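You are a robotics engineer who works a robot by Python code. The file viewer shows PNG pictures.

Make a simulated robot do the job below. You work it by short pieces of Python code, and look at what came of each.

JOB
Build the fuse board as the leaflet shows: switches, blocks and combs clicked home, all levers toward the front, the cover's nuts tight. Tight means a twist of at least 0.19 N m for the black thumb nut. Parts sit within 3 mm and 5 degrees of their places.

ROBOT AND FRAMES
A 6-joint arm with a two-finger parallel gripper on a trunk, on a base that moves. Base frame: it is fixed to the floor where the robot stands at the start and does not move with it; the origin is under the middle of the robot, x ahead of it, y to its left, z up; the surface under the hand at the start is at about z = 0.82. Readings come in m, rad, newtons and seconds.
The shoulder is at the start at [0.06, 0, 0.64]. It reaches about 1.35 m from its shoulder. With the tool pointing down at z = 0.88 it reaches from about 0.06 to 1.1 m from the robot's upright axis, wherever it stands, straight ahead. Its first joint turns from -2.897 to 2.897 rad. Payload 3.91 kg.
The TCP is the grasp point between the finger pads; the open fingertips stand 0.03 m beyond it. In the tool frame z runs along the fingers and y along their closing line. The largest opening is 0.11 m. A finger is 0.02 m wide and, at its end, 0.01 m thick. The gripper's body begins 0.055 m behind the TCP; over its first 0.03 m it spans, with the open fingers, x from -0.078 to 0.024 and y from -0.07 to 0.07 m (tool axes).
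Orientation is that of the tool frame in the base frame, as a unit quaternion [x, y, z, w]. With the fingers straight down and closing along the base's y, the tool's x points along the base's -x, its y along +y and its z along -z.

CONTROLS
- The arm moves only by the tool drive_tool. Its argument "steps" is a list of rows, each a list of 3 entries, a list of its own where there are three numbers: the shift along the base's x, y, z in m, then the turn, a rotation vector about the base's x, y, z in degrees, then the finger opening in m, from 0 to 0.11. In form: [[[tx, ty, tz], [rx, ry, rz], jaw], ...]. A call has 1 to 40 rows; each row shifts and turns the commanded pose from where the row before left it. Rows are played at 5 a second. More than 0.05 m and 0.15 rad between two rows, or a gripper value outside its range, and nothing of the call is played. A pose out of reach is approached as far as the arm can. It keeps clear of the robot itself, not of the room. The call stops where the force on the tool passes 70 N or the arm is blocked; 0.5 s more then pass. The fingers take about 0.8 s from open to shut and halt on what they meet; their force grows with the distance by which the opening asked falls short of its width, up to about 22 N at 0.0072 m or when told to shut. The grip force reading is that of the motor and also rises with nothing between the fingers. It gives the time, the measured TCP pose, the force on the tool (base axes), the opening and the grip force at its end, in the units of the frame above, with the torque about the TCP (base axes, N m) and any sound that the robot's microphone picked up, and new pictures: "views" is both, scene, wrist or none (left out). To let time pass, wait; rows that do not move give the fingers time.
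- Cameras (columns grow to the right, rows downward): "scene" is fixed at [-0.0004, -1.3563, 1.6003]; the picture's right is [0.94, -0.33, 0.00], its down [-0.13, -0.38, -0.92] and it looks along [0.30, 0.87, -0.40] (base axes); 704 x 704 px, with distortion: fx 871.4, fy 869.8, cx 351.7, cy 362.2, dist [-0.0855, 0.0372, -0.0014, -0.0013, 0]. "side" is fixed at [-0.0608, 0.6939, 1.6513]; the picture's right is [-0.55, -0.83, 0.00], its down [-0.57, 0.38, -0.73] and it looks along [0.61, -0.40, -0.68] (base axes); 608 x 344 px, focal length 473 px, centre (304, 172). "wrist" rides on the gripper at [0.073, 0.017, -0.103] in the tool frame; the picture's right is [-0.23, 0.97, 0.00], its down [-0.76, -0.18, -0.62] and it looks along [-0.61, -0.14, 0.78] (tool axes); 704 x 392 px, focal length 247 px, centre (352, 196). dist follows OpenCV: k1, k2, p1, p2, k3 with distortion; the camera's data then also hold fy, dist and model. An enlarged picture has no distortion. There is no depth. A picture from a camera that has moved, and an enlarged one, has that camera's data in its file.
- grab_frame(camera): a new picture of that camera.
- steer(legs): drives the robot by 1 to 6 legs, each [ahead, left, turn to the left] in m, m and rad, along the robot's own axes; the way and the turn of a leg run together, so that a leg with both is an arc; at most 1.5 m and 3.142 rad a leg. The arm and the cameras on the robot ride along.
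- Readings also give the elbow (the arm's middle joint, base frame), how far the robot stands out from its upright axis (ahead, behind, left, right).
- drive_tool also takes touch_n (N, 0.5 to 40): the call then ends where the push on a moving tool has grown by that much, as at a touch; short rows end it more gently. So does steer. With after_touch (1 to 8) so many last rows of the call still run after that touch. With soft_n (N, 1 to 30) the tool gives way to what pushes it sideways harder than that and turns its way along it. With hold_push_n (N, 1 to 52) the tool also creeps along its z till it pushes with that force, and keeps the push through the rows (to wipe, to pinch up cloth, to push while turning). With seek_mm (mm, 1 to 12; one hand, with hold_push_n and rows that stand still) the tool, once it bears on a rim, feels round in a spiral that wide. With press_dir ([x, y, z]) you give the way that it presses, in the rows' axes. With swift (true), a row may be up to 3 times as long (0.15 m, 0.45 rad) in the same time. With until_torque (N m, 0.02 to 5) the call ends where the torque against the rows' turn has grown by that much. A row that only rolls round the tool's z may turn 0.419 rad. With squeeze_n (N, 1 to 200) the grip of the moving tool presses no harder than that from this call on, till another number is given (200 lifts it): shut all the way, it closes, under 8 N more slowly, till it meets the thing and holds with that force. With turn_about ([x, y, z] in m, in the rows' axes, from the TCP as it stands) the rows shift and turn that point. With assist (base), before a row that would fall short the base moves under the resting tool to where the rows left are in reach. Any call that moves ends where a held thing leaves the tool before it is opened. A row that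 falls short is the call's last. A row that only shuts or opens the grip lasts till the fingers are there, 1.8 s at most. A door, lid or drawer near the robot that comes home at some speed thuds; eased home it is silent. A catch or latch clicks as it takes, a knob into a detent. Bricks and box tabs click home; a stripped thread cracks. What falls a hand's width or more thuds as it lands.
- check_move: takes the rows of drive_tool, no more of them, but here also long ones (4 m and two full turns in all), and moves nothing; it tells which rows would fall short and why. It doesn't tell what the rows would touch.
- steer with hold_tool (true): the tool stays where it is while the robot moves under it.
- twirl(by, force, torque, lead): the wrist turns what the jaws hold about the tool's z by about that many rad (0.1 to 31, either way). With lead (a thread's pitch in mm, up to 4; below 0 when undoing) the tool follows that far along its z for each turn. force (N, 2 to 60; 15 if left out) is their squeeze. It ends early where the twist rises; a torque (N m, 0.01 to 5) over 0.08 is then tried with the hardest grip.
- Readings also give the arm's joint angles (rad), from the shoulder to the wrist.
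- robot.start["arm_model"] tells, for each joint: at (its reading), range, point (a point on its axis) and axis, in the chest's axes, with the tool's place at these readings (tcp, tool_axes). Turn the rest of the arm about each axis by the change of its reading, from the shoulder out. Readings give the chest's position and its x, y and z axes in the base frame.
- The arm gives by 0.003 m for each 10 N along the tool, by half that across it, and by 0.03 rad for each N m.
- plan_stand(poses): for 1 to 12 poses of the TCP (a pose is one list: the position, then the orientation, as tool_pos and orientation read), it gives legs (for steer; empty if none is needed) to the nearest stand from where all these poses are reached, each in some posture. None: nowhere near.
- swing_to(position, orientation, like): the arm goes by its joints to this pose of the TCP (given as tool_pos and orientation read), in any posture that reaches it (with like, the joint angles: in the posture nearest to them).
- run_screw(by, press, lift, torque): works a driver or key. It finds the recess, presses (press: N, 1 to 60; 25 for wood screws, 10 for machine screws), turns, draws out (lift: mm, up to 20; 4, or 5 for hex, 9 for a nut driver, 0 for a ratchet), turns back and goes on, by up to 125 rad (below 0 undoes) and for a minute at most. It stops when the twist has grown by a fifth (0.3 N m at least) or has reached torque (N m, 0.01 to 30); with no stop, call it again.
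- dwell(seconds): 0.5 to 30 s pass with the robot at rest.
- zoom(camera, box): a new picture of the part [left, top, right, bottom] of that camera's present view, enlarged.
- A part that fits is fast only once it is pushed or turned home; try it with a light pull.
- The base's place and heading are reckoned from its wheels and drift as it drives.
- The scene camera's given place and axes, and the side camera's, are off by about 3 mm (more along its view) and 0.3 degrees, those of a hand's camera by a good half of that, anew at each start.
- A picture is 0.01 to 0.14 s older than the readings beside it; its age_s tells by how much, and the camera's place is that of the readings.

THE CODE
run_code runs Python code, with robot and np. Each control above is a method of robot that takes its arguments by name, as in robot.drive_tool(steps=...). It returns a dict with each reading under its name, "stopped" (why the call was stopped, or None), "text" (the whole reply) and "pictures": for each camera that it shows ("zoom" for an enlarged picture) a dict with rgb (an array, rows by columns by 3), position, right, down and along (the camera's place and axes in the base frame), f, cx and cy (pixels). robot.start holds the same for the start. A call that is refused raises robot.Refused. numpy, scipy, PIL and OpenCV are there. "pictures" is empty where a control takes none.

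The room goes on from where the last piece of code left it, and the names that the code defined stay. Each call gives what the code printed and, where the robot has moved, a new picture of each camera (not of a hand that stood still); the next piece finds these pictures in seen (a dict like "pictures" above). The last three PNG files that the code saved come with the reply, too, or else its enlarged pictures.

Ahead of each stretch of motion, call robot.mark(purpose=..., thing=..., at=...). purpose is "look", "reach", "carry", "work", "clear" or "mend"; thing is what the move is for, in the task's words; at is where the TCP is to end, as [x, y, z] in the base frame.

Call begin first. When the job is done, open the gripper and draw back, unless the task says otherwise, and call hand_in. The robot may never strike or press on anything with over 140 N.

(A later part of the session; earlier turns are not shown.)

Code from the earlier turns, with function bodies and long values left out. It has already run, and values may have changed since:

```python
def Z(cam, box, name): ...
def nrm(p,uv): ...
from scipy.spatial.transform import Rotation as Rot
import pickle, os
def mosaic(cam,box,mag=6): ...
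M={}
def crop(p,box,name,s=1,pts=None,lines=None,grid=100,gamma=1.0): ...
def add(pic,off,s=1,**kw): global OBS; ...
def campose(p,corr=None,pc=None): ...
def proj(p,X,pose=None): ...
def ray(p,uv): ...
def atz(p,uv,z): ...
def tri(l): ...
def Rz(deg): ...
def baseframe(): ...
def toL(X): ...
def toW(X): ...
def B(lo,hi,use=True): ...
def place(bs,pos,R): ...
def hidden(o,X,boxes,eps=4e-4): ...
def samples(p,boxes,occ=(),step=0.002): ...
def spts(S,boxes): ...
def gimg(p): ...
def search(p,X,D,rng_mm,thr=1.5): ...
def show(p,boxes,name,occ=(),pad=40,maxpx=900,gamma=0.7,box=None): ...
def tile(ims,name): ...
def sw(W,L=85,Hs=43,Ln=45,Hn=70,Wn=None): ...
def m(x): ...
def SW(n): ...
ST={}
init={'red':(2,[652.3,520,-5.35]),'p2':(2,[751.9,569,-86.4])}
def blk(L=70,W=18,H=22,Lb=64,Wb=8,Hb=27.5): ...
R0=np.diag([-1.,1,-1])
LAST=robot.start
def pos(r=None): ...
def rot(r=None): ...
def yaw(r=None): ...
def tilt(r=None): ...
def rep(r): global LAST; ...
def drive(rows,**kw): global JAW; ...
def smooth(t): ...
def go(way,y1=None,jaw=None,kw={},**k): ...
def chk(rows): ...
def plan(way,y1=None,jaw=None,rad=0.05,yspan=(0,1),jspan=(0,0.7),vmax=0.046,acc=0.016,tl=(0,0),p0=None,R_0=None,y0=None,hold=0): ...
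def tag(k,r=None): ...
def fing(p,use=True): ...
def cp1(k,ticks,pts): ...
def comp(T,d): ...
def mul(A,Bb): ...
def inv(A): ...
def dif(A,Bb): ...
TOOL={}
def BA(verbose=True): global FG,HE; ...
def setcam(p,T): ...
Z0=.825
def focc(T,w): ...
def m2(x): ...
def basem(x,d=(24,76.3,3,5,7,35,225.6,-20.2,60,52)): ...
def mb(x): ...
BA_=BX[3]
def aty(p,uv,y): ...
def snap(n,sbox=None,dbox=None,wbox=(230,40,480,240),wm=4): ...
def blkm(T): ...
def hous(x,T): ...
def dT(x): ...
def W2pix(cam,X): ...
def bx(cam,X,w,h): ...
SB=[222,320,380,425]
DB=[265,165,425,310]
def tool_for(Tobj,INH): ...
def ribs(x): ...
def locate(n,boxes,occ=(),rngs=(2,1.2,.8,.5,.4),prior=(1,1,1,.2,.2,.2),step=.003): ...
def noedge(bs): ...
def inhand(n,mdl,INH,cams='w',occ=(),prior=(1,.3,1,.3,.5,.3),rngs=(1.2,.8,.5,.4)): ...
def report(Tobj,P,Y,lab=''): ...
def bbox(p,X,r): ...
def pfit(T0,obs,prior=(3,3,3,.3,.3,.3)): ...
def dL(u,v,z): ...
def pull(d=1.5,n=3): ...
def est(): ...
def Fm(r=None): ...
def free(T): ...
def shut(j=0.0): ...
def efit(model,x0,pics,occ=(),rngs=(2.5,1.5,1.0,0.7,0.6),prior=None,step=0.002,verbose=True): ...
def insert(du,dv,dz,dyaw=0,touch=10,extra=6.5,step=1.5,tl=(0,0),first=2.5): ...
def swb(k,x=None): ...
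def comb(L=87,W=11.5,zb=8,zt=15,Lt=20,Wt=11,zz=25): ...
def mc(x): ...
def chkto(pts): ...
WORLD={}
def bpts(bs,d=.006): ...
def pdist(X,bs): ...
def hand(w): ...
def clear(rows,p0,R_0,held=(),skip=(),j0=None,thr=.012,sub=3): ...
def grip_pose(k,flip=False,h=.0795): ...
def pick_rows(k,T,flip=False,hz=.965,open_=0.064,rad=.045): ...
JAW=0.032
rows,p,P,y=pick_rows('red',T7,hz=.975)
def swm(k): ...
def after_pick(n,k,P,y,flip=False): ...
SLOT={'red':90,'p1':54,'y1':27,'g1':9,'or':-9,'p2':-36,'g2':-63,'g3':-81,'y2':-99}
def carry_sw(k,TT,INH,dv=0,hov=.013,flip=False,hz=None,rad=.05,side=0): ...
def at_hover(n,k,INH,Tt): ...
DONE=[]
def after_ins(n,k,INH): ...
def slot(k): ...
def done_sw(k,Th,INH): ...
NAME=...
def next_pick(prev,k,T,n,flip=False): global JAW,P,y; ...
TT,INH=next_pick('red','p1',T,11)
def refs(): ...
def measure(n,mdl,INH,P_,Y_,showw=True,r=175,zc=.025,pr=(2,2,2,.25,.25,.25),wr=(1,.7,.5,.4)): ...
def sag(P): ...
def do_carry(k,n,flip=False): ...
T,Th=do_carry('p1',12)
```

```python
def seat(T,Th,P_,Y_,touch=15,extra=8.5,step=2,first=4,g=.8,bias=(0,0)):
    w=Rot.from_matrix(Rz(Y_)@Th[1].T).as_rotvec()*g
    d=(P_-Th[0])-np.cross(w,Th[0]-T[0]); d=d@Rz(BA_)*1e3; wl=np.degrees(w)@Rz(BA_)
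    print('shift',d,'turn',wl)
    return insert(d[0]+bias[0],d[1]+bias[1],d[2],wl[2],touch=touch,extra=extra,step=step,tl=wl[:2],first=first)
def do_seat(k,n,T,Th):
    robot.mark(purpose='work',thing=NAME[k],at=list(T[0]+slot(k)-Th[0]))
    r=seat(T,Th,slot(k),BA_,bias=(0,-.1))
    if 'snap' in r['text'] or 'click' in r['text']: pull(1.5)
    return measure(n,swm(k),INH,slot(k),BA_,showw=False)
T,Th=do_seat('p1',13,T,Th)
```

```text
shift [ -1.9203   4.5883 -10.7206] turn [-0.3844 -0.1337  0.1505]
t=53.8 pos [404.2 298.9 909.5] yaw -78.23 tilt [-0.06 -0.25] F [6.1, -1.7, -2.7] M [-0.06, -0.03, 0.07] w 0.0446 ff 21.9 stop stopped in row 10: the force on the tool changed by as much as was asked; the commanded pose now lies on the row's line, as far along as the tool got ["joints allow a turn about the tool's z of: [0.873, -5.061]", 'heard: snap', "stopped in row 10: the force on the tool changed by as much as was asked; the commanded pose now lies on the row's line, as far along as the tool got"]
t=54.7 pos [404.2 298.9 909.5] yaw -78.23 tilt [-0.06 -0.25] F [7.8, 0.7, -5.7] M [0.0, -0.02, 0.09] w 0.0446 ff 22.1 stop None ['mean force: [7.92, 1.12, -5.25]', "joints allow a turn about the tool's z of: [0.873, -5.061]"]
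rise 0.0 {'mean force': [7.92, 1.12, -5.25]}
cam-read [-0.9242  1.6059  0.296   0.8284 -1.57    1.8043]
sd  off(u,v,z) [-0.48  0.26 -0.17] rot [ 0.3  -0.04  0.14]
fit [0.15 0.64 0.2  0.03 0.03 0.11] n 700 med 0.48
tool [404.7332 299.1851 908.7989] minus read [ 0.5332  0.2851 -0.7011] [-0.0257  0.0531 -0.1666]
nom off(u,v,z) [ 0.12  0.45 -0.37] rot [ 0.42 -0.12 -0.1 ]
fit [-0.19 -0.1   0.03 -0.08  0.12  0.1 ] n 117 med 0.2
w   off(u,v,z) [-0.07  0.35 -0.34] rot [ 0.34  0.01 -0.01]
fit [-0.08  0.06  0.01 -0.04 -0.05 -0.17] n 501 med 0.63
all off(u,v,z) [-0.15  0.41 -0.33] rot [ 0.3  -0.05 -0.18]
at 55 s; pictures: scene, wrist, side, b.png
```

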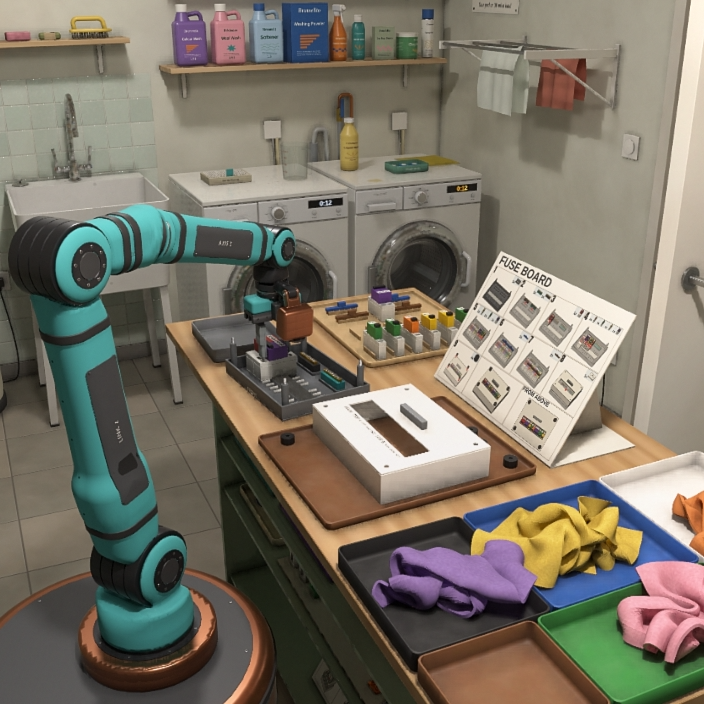

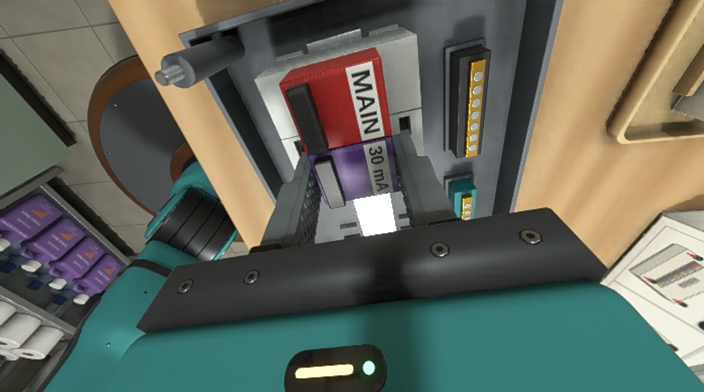

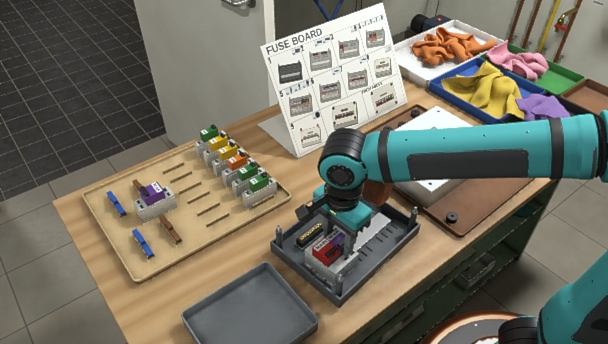

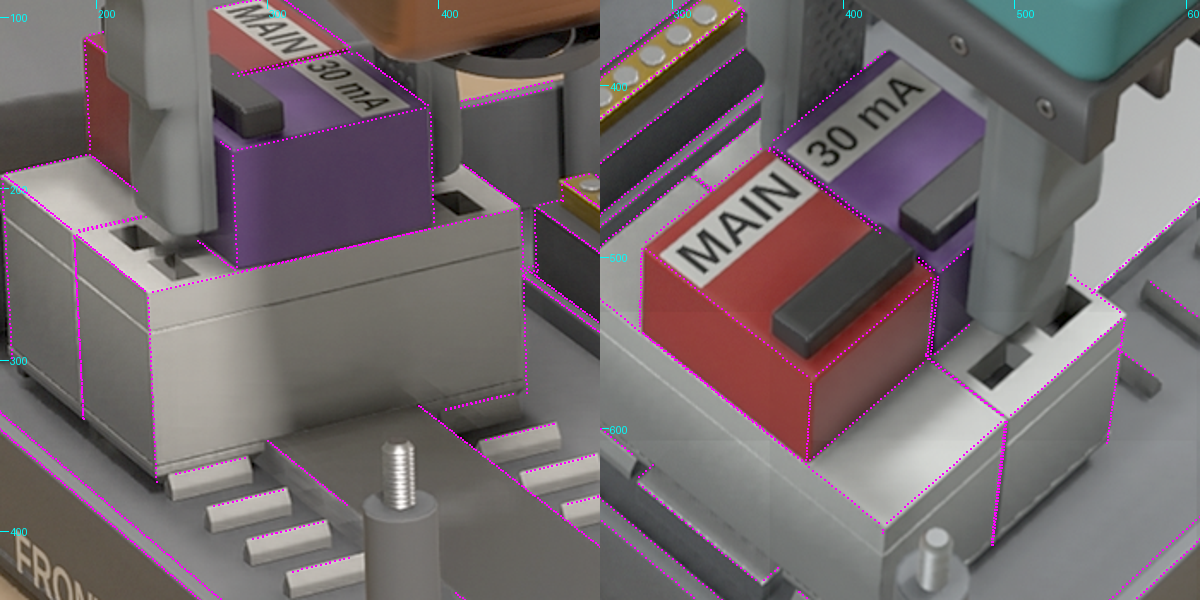

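```python
T=done_sw('p1',Th,INH)
TT,INH=next_pick('p1','y1',T,14)
```

```text
clearance {'red': (11.8, 0), 'p1': (7.1, 0), 'y1': (7.7, 16)} of 17
t=56.5 pos [403.8 298.9 909.5] yaw -78.23 tilt [-0.14 -0.18] F [-0.2, 1.2, -0.4] M [-0.02, 0.02, 0.03] w 0.0617 ff 0.0 stop None ['mean force: [0.54, -0.02, -0.72]', "joints allow a turn about the tool's z of: [0.873, -5.061]"]
t=61.2 pos [786.8 359.  906.2] yaw 3.78 tilt [-0.13  0.45] F [-0.6, 0.5, 1.9] M [0.06, 0.04, 0.03] w 0.0442 ff 22.4 stop None ["joints allow a turn about the tool's z of: [2.618, -3.316]"]
cam-read [-1.58    0.5118 -1.8392  1.3537 -1.9279  0.8614]
fit [ 0.08  0.72  0.92 -0.33  0.    0.39] n 203 med 0.39
fit [ 0.91 -0.16  0.1   0.05  0.03 -0.09] n 361 med 0.72
inhand [ 2.1689  0.0835 81.2088] tool [788.3329 360.2051 906.2924] err [-0.2079  0.828   1.7924] vs read [ 0.7543  0.8955 -0.8203]
at 61 s; pictures: scene, wrist, side, a.png
```

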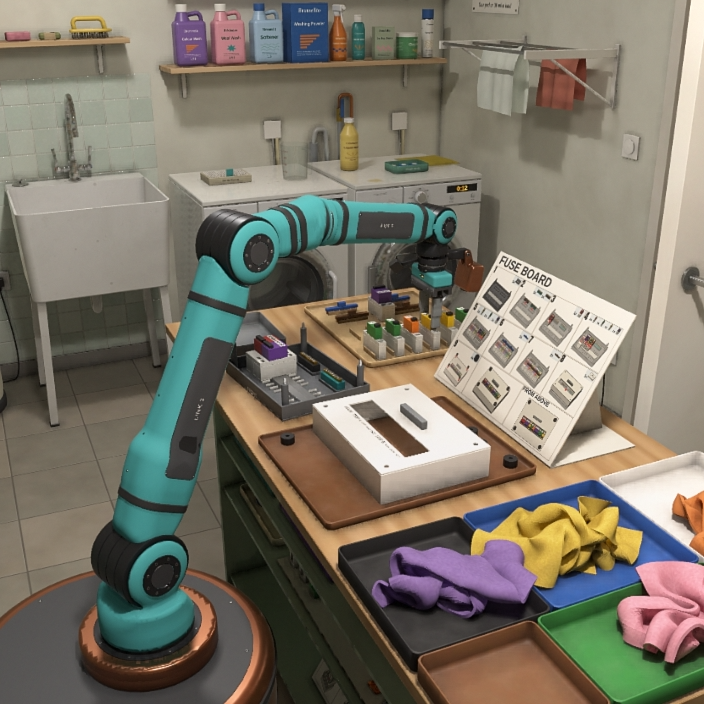

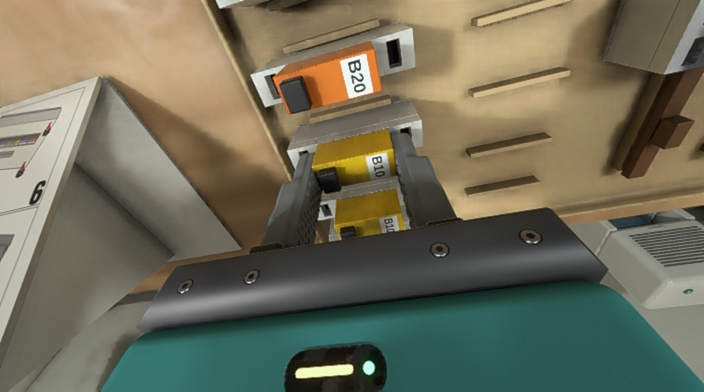

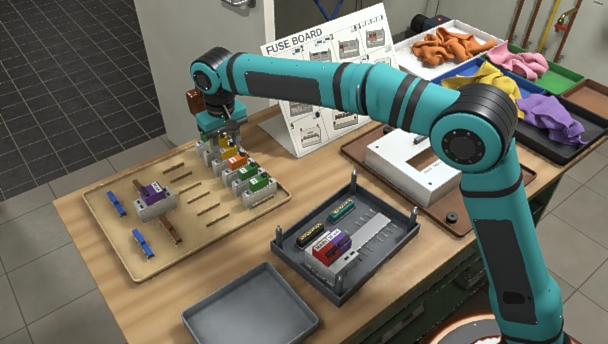

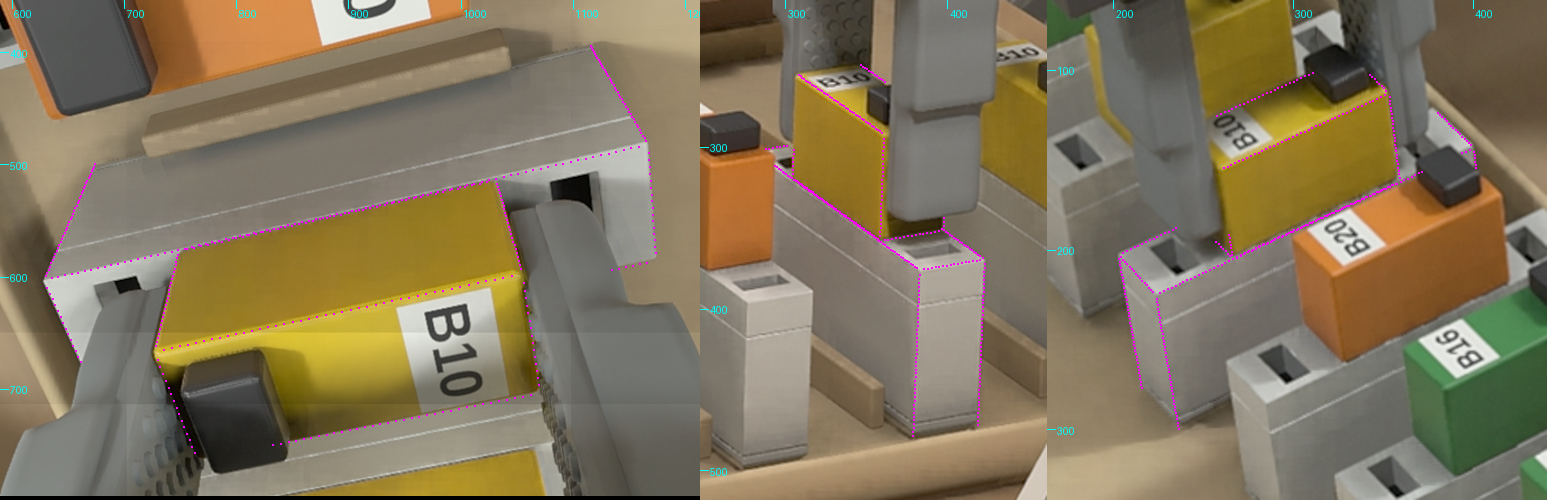

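```python
T,Th=do_carry('y1',15)
```

```text
clearance {'p1': (3.5, 18), 'base': (5.7, 18)} of 19
t=65.5 pos [410.7 267.5 921.8] yaw -78.14 tilt [-0.16 -0.02] F [0.2, 0.9, -0.5] M [0.0, 0.03, 0.01] w 0.0442 ff 22.3 stop None ["joints allow a turn about the tool's z of: [0.873, -4.887]"]
cam-read [-1.9117  1.9881  0.3577 -1.3342 -1.972   1.0787]
sd  off(u,v,z) [-0.52 -4.8  10.31] rot [-0.53 -0.    0.69]
fit [-0.39  0.44  0.21  0.1  -0.05  0.14] n 707 med 0.49
tool [411.3911 266.976  920.3176] minus read [ 0.6911 -0.524  -1.4824] [-0.1203  0.0344 -0.174 ]
nom off(u,v,z) [-0.21 -5.27 10.1 ] rot [-0.6   0.08  0.41]
fit [-0.02  0.2   0.11  0.08  0.01  0.29] n 126 med 0.29
w   off(u,v,z) [-0.23 -5.06 10.2 ] rot [-0.52  0.09  0.71]
fit [-0.24  0.31  0.11  0.18  0.04  0.06] n 487 med 0.6
all off(u,v,z) [-0.47 -4.76 10.31] rot [-0.34  0.13  0.76]
at 66 s; pictures: scene, wrist, side, a.png, b.png
```

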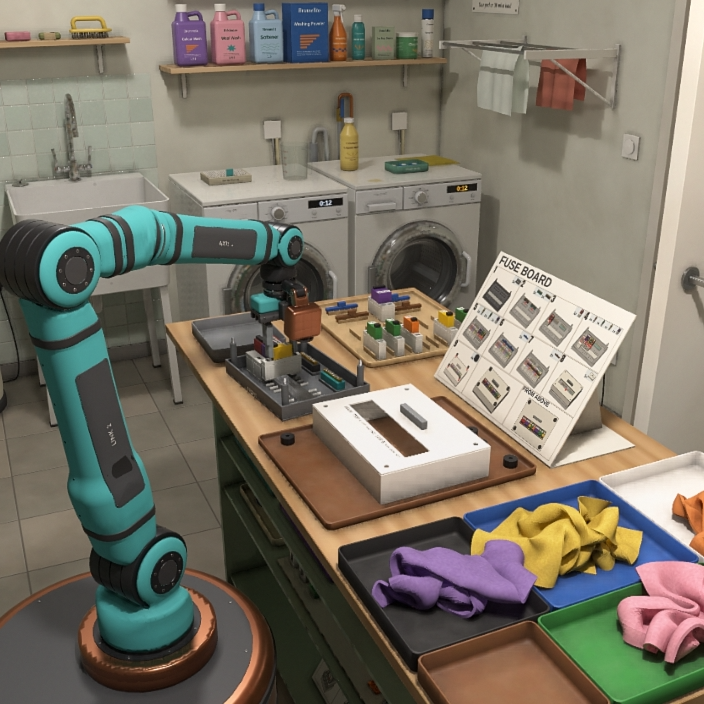

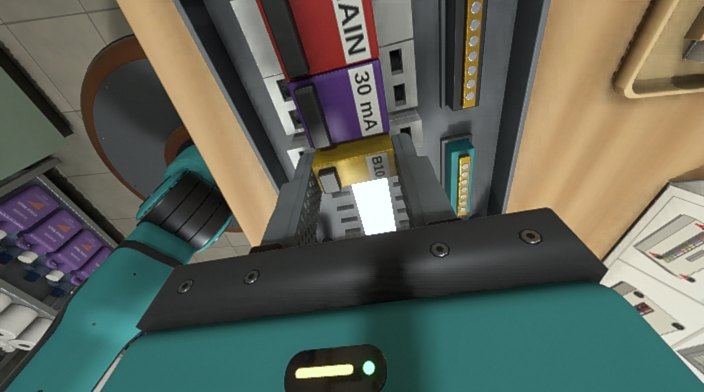

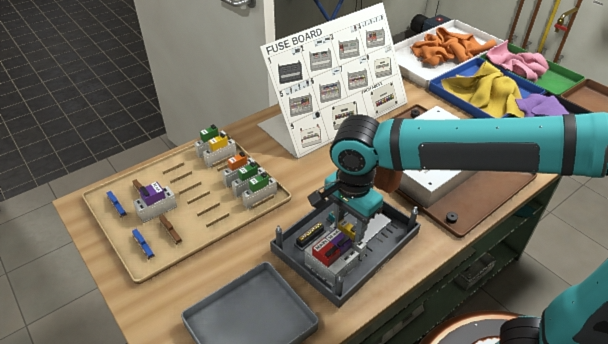

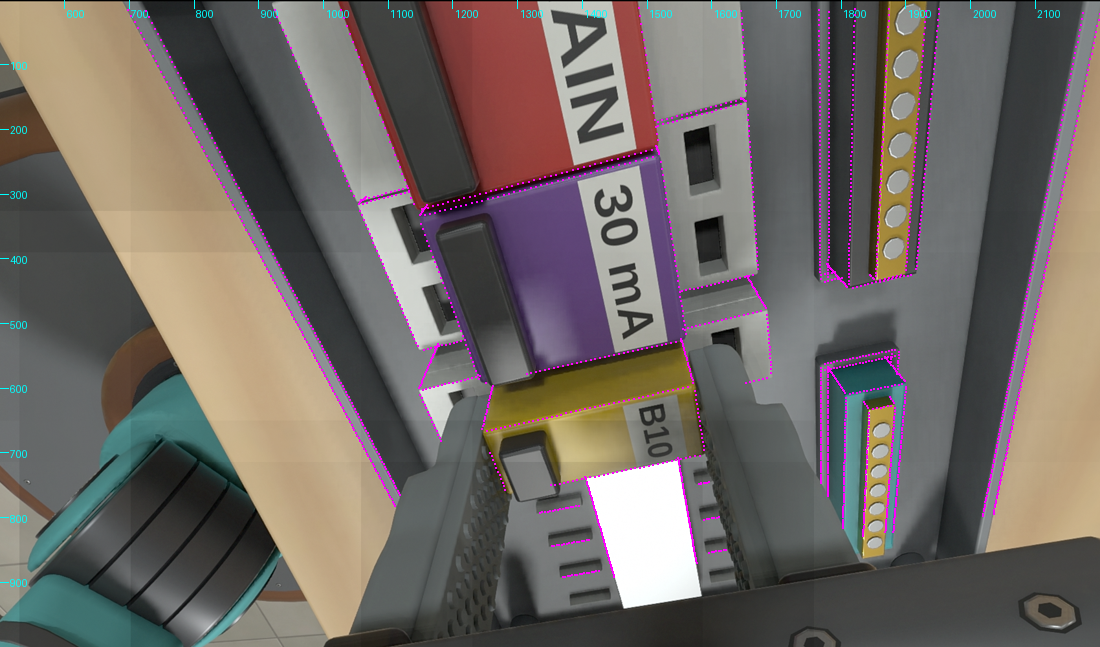

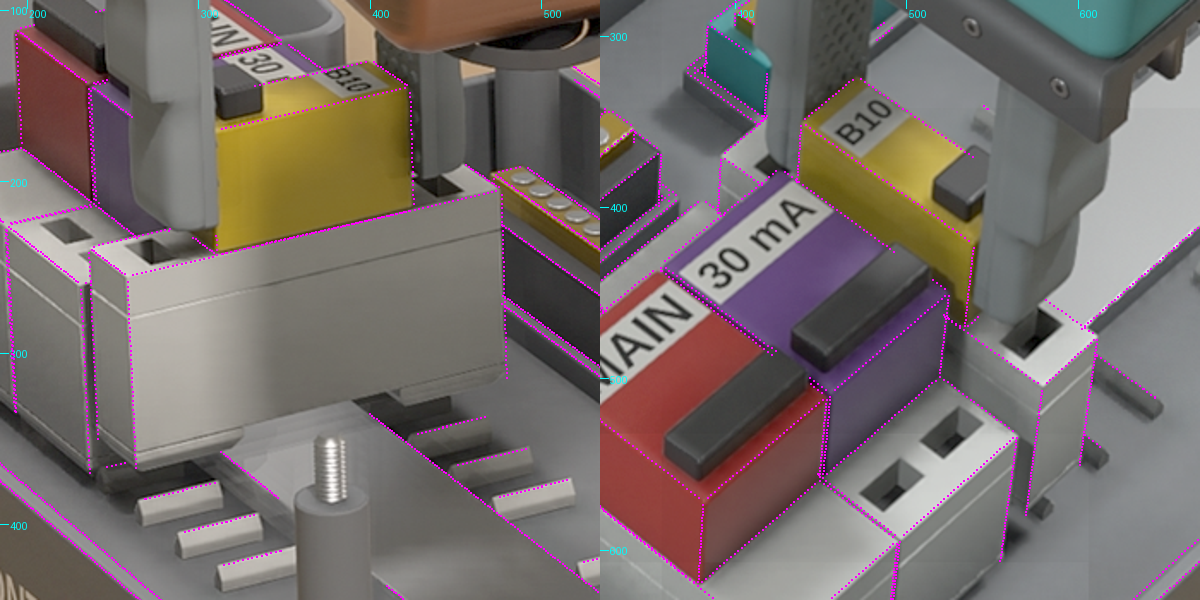

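```python
T,Th=do_seat('y1',16,T,Th)
```

```text
shift [  0.2962   4.3694 -10.3183] turn [ 0.2746 -0.105  -0.6109]
t=68.0 pos [411.  270.9 909.9] yaw -78.55 tilt [ 0. -0.] F [-1.4, -2.3, 0.9] M [0.11, 0.01, 0.01] w 0.0442 ff 22.1 stop stopped in row 10: the force on the tool changed by as much as was asked; the commanded pose now lies on the row's line, as far along as the tool got ["joints allow a turn about the tool's z of: [0.873, -5.061]", 'heard: snap', "stopped in row 10: the force on the tool changed by as much as was asked; the commanded pose now lies on the row's line, as far along as the tool got"]
t=68.9 pos [410.9 270.9 909.9] yaw -78.55 tilt [ 0. -0.] F [2.1, -0.5, -6.0] M [0.12, 0.0, -0.04] w 0.0442 ff 22.1 stop None ['mean force: [0.95, -0.87, -5.3]', "joints allow a turn about the tool's z of: [0.873, -5.061]"]
rise 0.0 {'mean force': [0.95, -0.87, -5.3]}
cam-read [-0.6696  0.9258 -1.2191  0.9368 -2.5892  4.0549]
sd  off(u,v,z) [-0.46 -0.24 -0.19] rot [-0.23 -0.04  0.22]
fit [-0.46  0.45  0.4   0.09 -0.02  0.11] n 682 med 0.53
tool [410.6434 271.1957 909.6233] minus read [-0.2566  0.2957 -0.2767] [-0.1099  0.0922 -0.2286]
nom off(u,v,z) [-0.12 -0.72 -0.59] rot [-0.41  0.12 -0.05]
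fit [-0.05  0.37  0.26  0.13  0.07  0.19] n 85 med 0.26
w   off(u,v,z) [-0.17 -0.35 -0.33] rot [-0.28  0.19  0.14]
fit [-0.25  0.25  0.11  0.18 -0.12  0.15] n 419 med 0.46
all off(u,v,z) [-0.42 -0.1  -0.23] rot [-0.11  0.06  0.29]
at 69 s; pictures: scene, wrist, side, b.png
```

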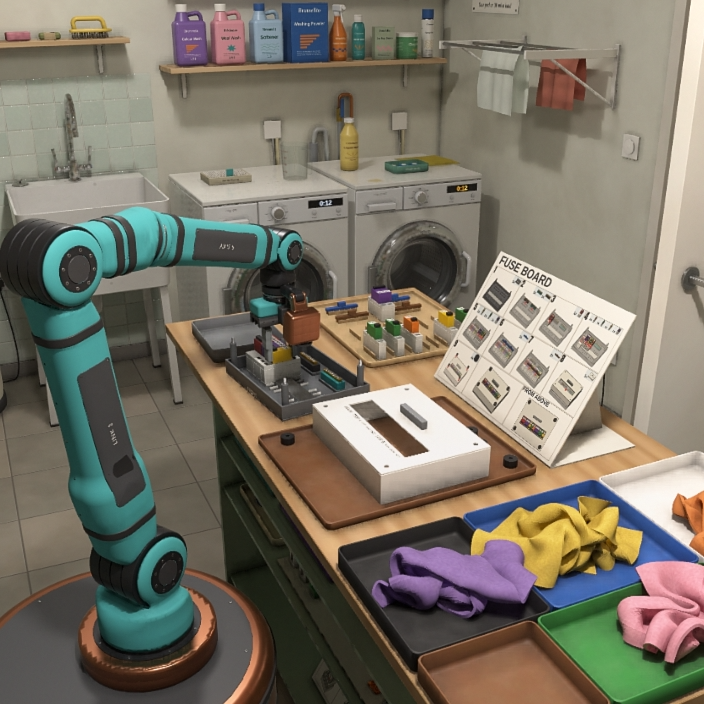

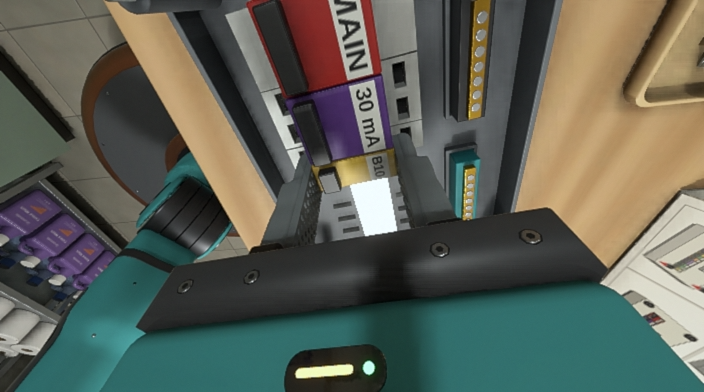

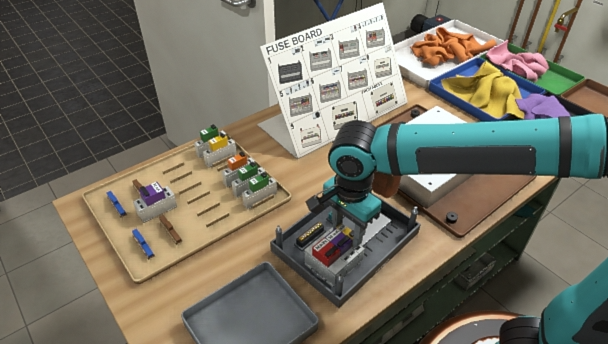

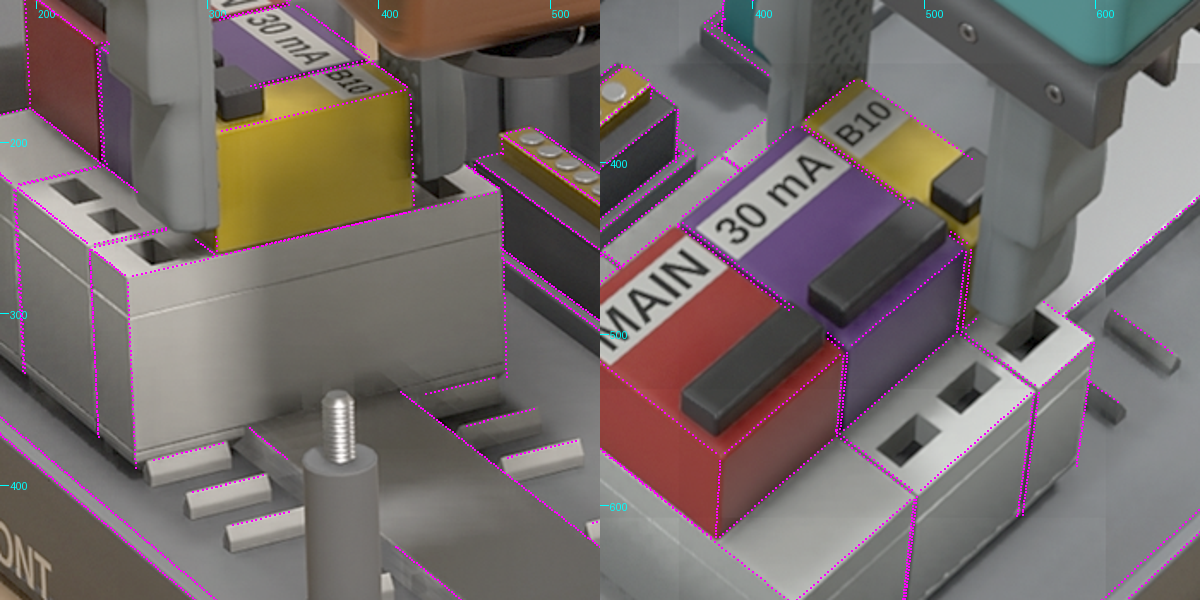

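```python
def fetch(prev,k,n,flip=False):
    global T,TT,INH,Th
    T=done_sw(prev,Th,INH)
    TT,INH=next_pick(prev,k,T,n,flip)
    os.replace('a.png','c.png')
    assert abs(LAST['grip_width']-.0444)<.001 and LAST['stopped'] is None
    if init[k][0]==1: assert 1.0<INH[0][0]*1e3<6
    T,Th=do_carry(k,n+1,flip)
fetch('y1','g1',17)
```

```text
clearance {'y1': (8.1, 0), 'p1': (8.4, 0), 'g1': (7.1, 15)} of 16
t=70.3 pos [410.6 269.9 909.3] yaw -78.55 tilt [-0.02  0.16] F [0.1, -0.1, -0.5] M [0.01, 0.01, 0.01] w 0.0625 ff 0.0 stop None ['mean force: [0.25, 0.19, 0.14]', "joints allow a turn about the tool's z of: [0.873, -5.061]"]
t=74.8 pos [650.9 350.2 907.4] yaw 4.01 tilt [0.23 0.01] F [0.3, 0.2, 1.6] M [-0.02, -0.07, -0.01] w 0.0448 ff 22.1 stop None ["joints allow a turn about the tool's z of: [2.443, -3.316]"]
cam-read [-0.3818 -0.2215 -0.2868  0.8022 -2.8939  1.0571]
fit [-0.16  0.27  1.08  0.04  0.19 -0.1 ] n 206 med 0.4
fit [ 1.09  0.75  0.46  0.03 -0.16 -0.07] n 332 med 0.99
inhand [ 3.6794 -0.1583 81.4467] tool [650.8086 349.0091 906.904 ] err [-0.1429  0.7457  2.404 ] vs read [-0.2896 -1.0932 -0.639 ]
clearance {'y1': (3.9, 16), 'base': (6.3, 16)} of 17
t=78.7 pos [416.1 250.2 919.2] yaw -77.91 tilt [-0.11  0.23] F [-0.4, 0.4, -0.9] M [0.02, 0.0, -0.02] w 0.0448 ff 21.8 stop None ["joints allow a turn about the tool's z of: [0.873, -4.887]"]
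cam-read [-1.7963 -0.0676 -0.1798  0.0939 -1.7056  1.5221]
sd  off(u,v,z) [ 0.38 -3.65  8.94] rot [0.01 0.41 0.26]
fit [-0.28  0.32  0.11  0.07 -0.07  0.15] n 809 med 0.51
tool [416.5138 249.239  919.2837] minus read [ 0.4138 -0.961   0.0837] [-0.1364  0.0458 -0.1886]
nom off(u,v,z) [ 0.61 -4.03  8.83] rot [-0.14  0.52  0.13]
fit [-0.05  0.   -0.26  0.1   0.1   0.06] n 128 med 0.35
w   off(u,v,z) [ 0.56 -4.03  8.57] rot [-0.04  0.61  0.19]
fit [-0.14  0.37  0.36  0.11 -0.07  0.05] n 481 med 0.6
all off(u,v,z) [ 0.42 -3.66  8.93] rot [0.07 0.55 0.24]
at 79 s; pictures: scene, wrist, side, c.png, a.png, b.png
```

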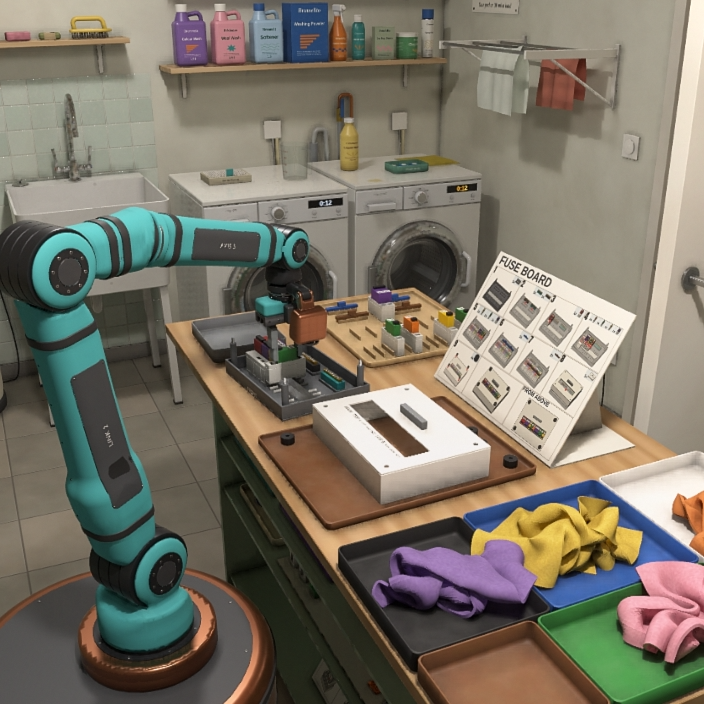

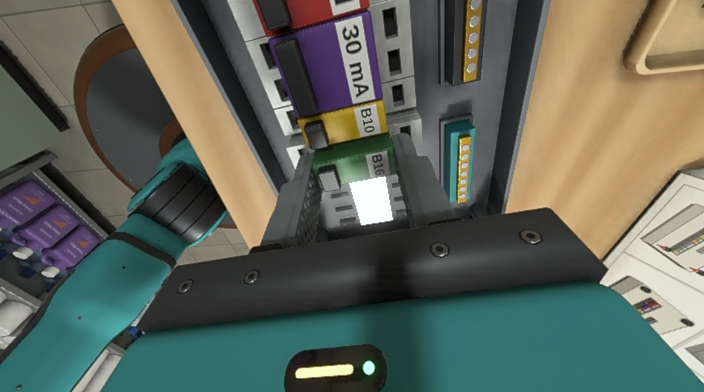

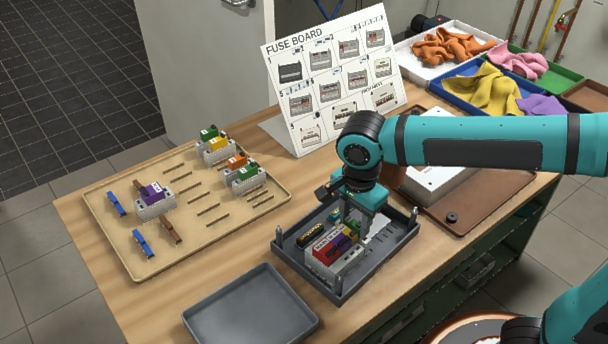

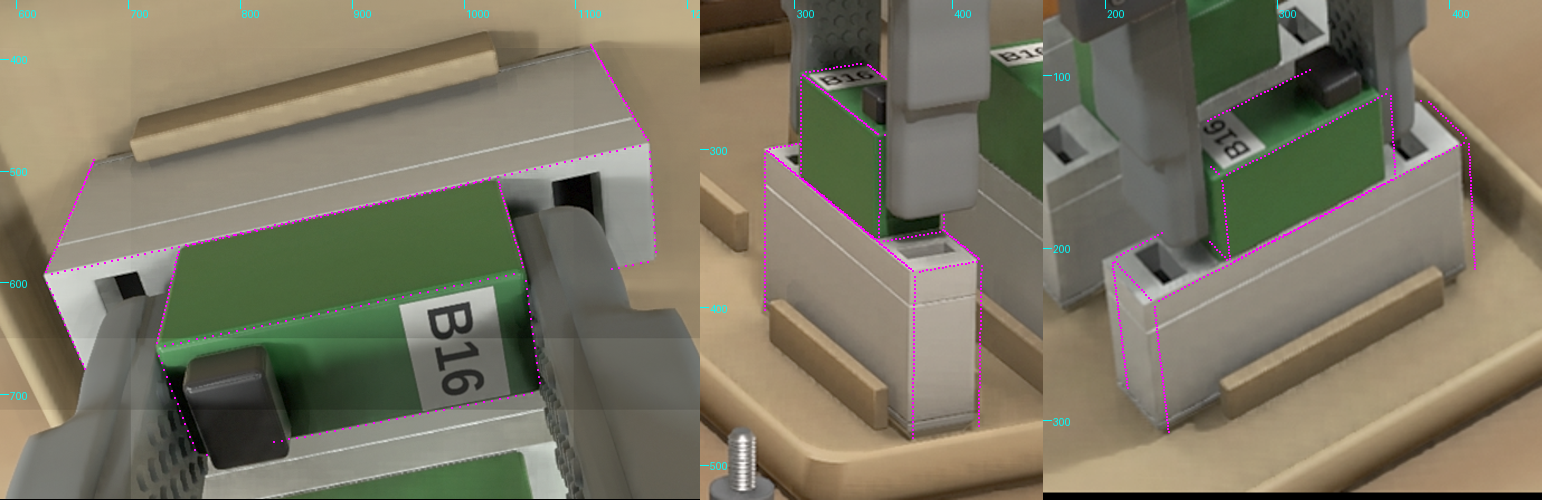

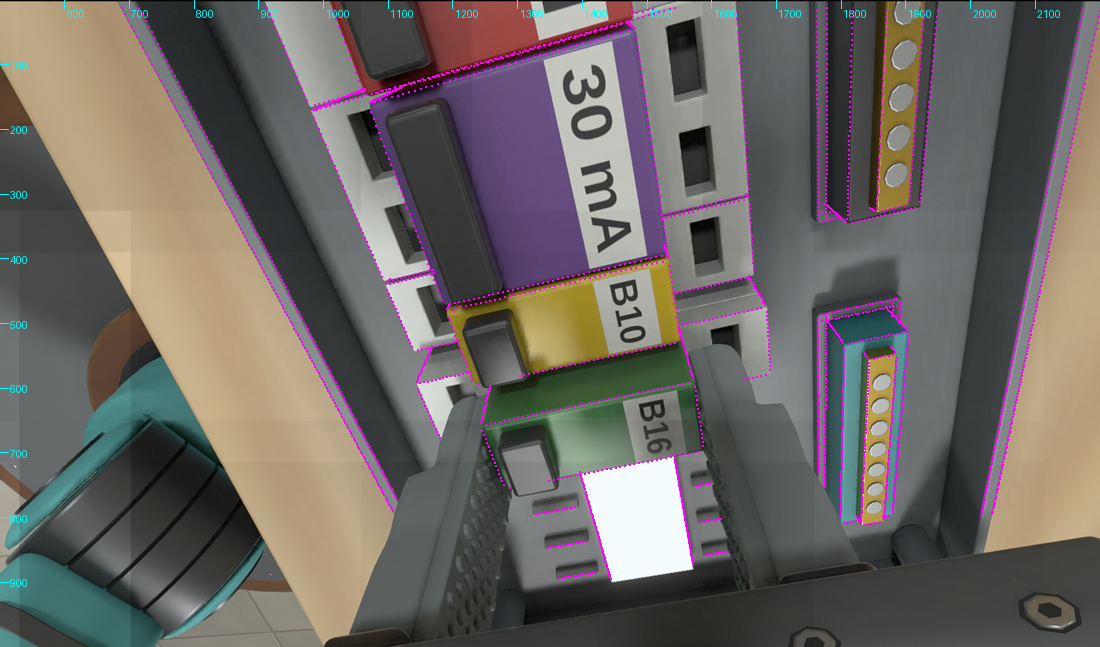

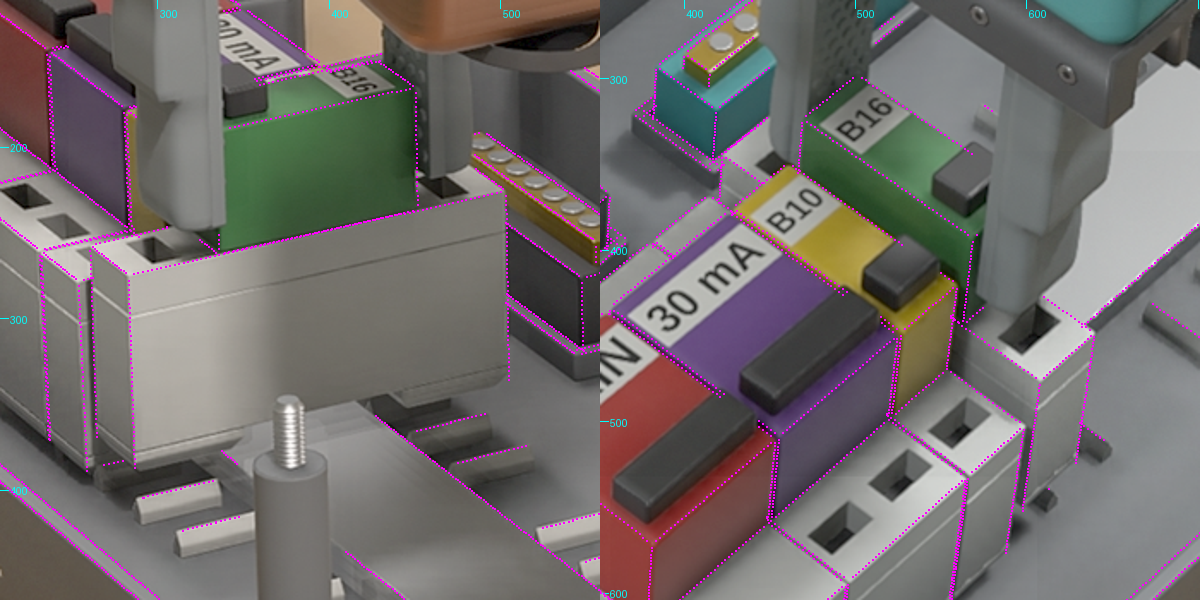

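```python
def sag(P):
    P=np.asarray(P); return np.array([0.0,0.003*P[1],0.0])
T,Th=do_seat('g1',19,T,Th)
```

```text
shift [-1.0578  3.7438 -8.9221] turn [-0.0597 -0.4372 -0.1912]
t=81.1 pos [414.9 252.2 910.4] yaw -78.39 tilt [-0.14 -0.18] F [-5.2, 1.8, 0.4] M [0.1, 0.0, -0.01] w 0.0448 ff 21.8 stop stopped in row 9: the force on the tool changed by as much as was asked; the commanded pose now lies on the row's line, as far along as the tool got ["joints allow a turn about the tool's z of: [0.873, -4.887]", 'heard: snap', "stopped in row 9: the force on the tool changed by as much as was asked; the commanded pose now lies on the row's line, as far along as the tool got"]
t=82.0 pos [414.9 252.2 910.4] yaw -78.39 tilt [-0.14 -0.18] F [-3.4, 1.1, -4.8] M [0.1, -0.03, -0.01] w 0.0448 ff 22.1 stop None ['mean force: [-3.89, 1.62, -4.43]', "joints allow a turn about the tool's z of: [0.873, -4.887]"]
rise 0.0 {'mean force': [-3.89, 1.62, -4.43]}
cam-read [-0.1147  1.3773 -1.1501 -0.7325 -0.892   3.1338]
sd  off(u,v,z) [-0.19  0.35 -0.46] rot [-0.23  0.06 -0.22]
fit [-0.17  0.16 -0.17  0.08 -0.25  0.13] n 736 med 0.54
tool [414.3238 253.123  910.1736] minus read [-0.5762  0.923  -0.2264] [-0.284  -0.002  -0.2229]
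nom off(u,v,z) [-0.13 -0.18 -0.3 ] rot [-0.42  0.1  -0.38]
fit [-0.02  0.1  -0.06  0.05  0.01  0.03] n 88 med 0.15
w   off(u,v,z) [-0.15 -0.08 -0.36] rot [-0.37  0.12 -0.35]
fit [-0.02  0.17 -0.02  0.09 -0.05 -0.08] n 429 med 0.6
all off(u,v,z) [-0.17  0.08 -0.38] rot [-0.28  0.07 -0.43]
at 82 s; pictures: scene, wrist, side, b.png
```

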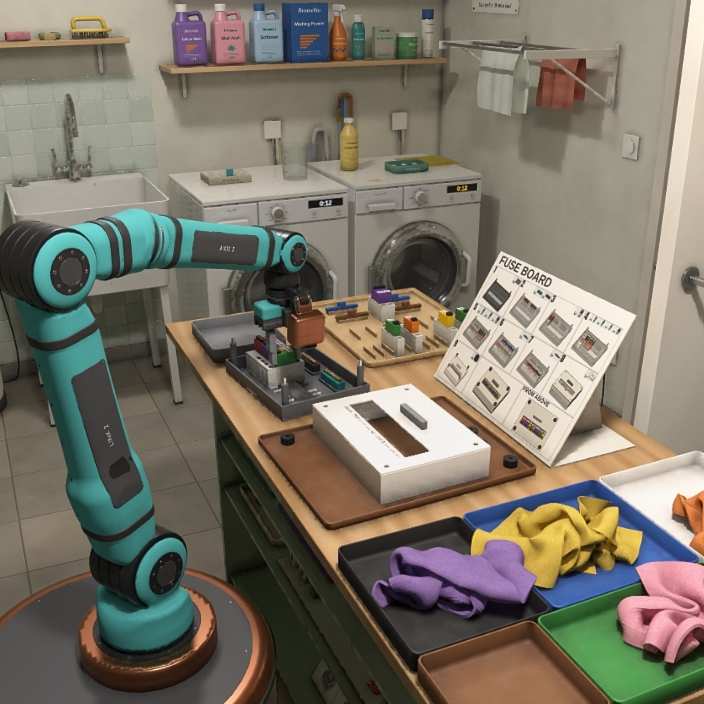

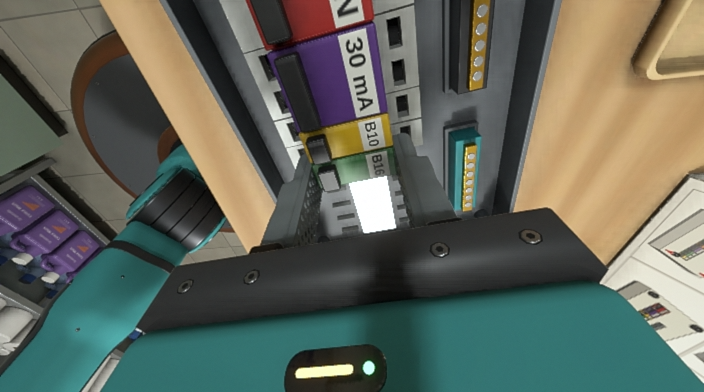

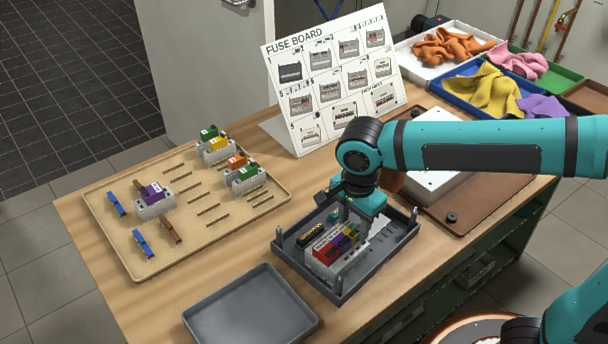

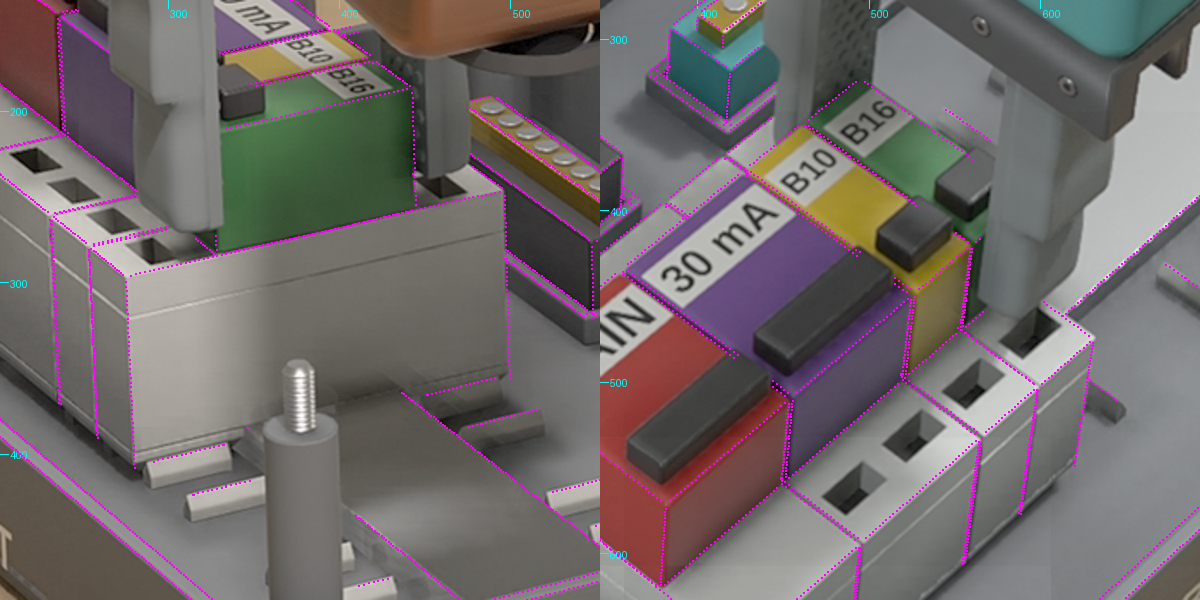

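```python
def after_pick(n,k,P,y,flip=False):
    snap(n,bx('scene',P-[0,0,.04],117,117),bx('side',P-[0,0,.04],101,57),(130,0,580,260))
    n=str(n); x=ST[k]; Tk=(np.array([x[0]/1e3,x[1]/1e3,Z0]),Rz(x[2])); others=noedge(sum([v for j,v in WORLD.items() if j!=k],[]))
    I0=mul(inv(TOOL[n]),Tk); I0=(np.array([I0[0][0],0,I0[0][2]]),R0.T@Rz(-90 if flip else 90))
    I=inhand(n,swm(k),I0,'w',occ=others,prior=(2,.3,2,.3,.3,.3),rngs=(2.5,1.5,.8,.5,.4))
    Tk=(np.r_[mul(TOOL[n],I)[0][:2],Z0],Tk[1])
    x=efit(lambda x:swm(k)(comp(Tk,dT(x))),np.zeros(6),[M['s'+n],M['d'+n]],others,rngs=(2,1.2,.7,.5),prior=[1,1,.3,.2,.2,.5])
    Tk2=comp(Tk,dT(x)); T=mul(Tk2,inv(I)); print('inhand',I[0]*1e3,'tool',T[0]*1e3,'err',(T[0]-P)*1e3,'vs read',(T[0]-TOOL[n][0])*1e3)
    tile([show(M['w'+n],swm(k)(mul(TOOL[n],I)),None,maxpx=500)]+[show(M[c+n],swm(k)(Tk2),None,occ=others,maxpx=350) for c in 'sd'],'a.png')
    return (T[0],rot()),I
fetch('g1','or',20)
```

```text
clearance {'g1': (8.0, 1), 'y1': (8.6, 1), 'or': (6.2, 16)} of 17
t=83.0 pos [414.5 252.  910.4] yaw -78.39 tilt [-0.14 -0.18] F [0.6, 0.1, -0.1] M [-0.02, -0.01, 0.0] w 0.0622 ff 0.0 stop None ['mean force: [0.02, 0.44, -0.34]', "joints allow a turn about the tool's z of: [0.873, -4.887]"]
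t=87.7 pos [742.2 356.5 905. ] yaw 4.13 tilt [0.22 0.12] F [-0.5, 0.4, -0.1] M [0.02, 0.01, 0.0] w 0.0443 ff 22.2 stop None ["joints allow a turn about the tool's z of: [2.443, -3.316]"]
cam-read [ 0.9073 -0.1813  0.175   0.7156 -2.7084 -0.3443]
fit [-0.29 -0.16  0.42  0.12  0.33  0.37] n 202 med 0.35
fit [0.36 0.05 0.36 0.05 0.07 0.03] n 343 med 0.61
inhand [ 1.8531 -0.2926 79.4922] tool [741.5421 356.6453 904.8525] err [-1.2161  0.9639  0.3525] vs read [-0.2118  0.2681 -0.0605]
clearance {'g1': (3.6, 17), 'base': (7.2, 17)} of 18
t=91.9 pos [419.6 233.5 918.8] yaw -78.55 tilt [-0.22 -0.27] F [-0.7, 0.3, -1.1] M [0.0, -0.01, -0.03] w 0.0443 ff 21.9 stop None ["joints allow a turn about the tool's z of: [1.047, -4.887]"]
cam-read [-1.4512  0.869  -0.4564  1.0801  0.6024  1.3572]
sd  off(u,v,z) [ 0.77 -4.62 10.6 ] rot [-0.14  0.15  0.24]
fit [-0.26  0.38  0.15  0.1  -0.02  0.09] n 729 med 0.55
tool [419.8658 232.6405 918.9541] minus read [ 0.2658 -0.8595  0.1541] [-0.0279  0.1268 -0.1285]
nom off(u,v,z) [ 1.01 -4.91 10.45] rot [-0.15  0.25  0.03]
fit [-0.03 -0.01 -0.15  0.01  0.02  0.19] n 127 med 0.23
w   off(u,v,z) [ 0.98 -4.92 10.31] rot [-0.14  0.27  0.22]
fit [-0.18  0.32  0.28  0.1  -0.01  0.08] n 475 med 0.57
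all off(u,v,z) [ 0.79 -4.6  10.59] rot [-0.04  0.25  0.29]
at 92 s; pictures: scene, wrist, side, c.png, a.png, b.png
```

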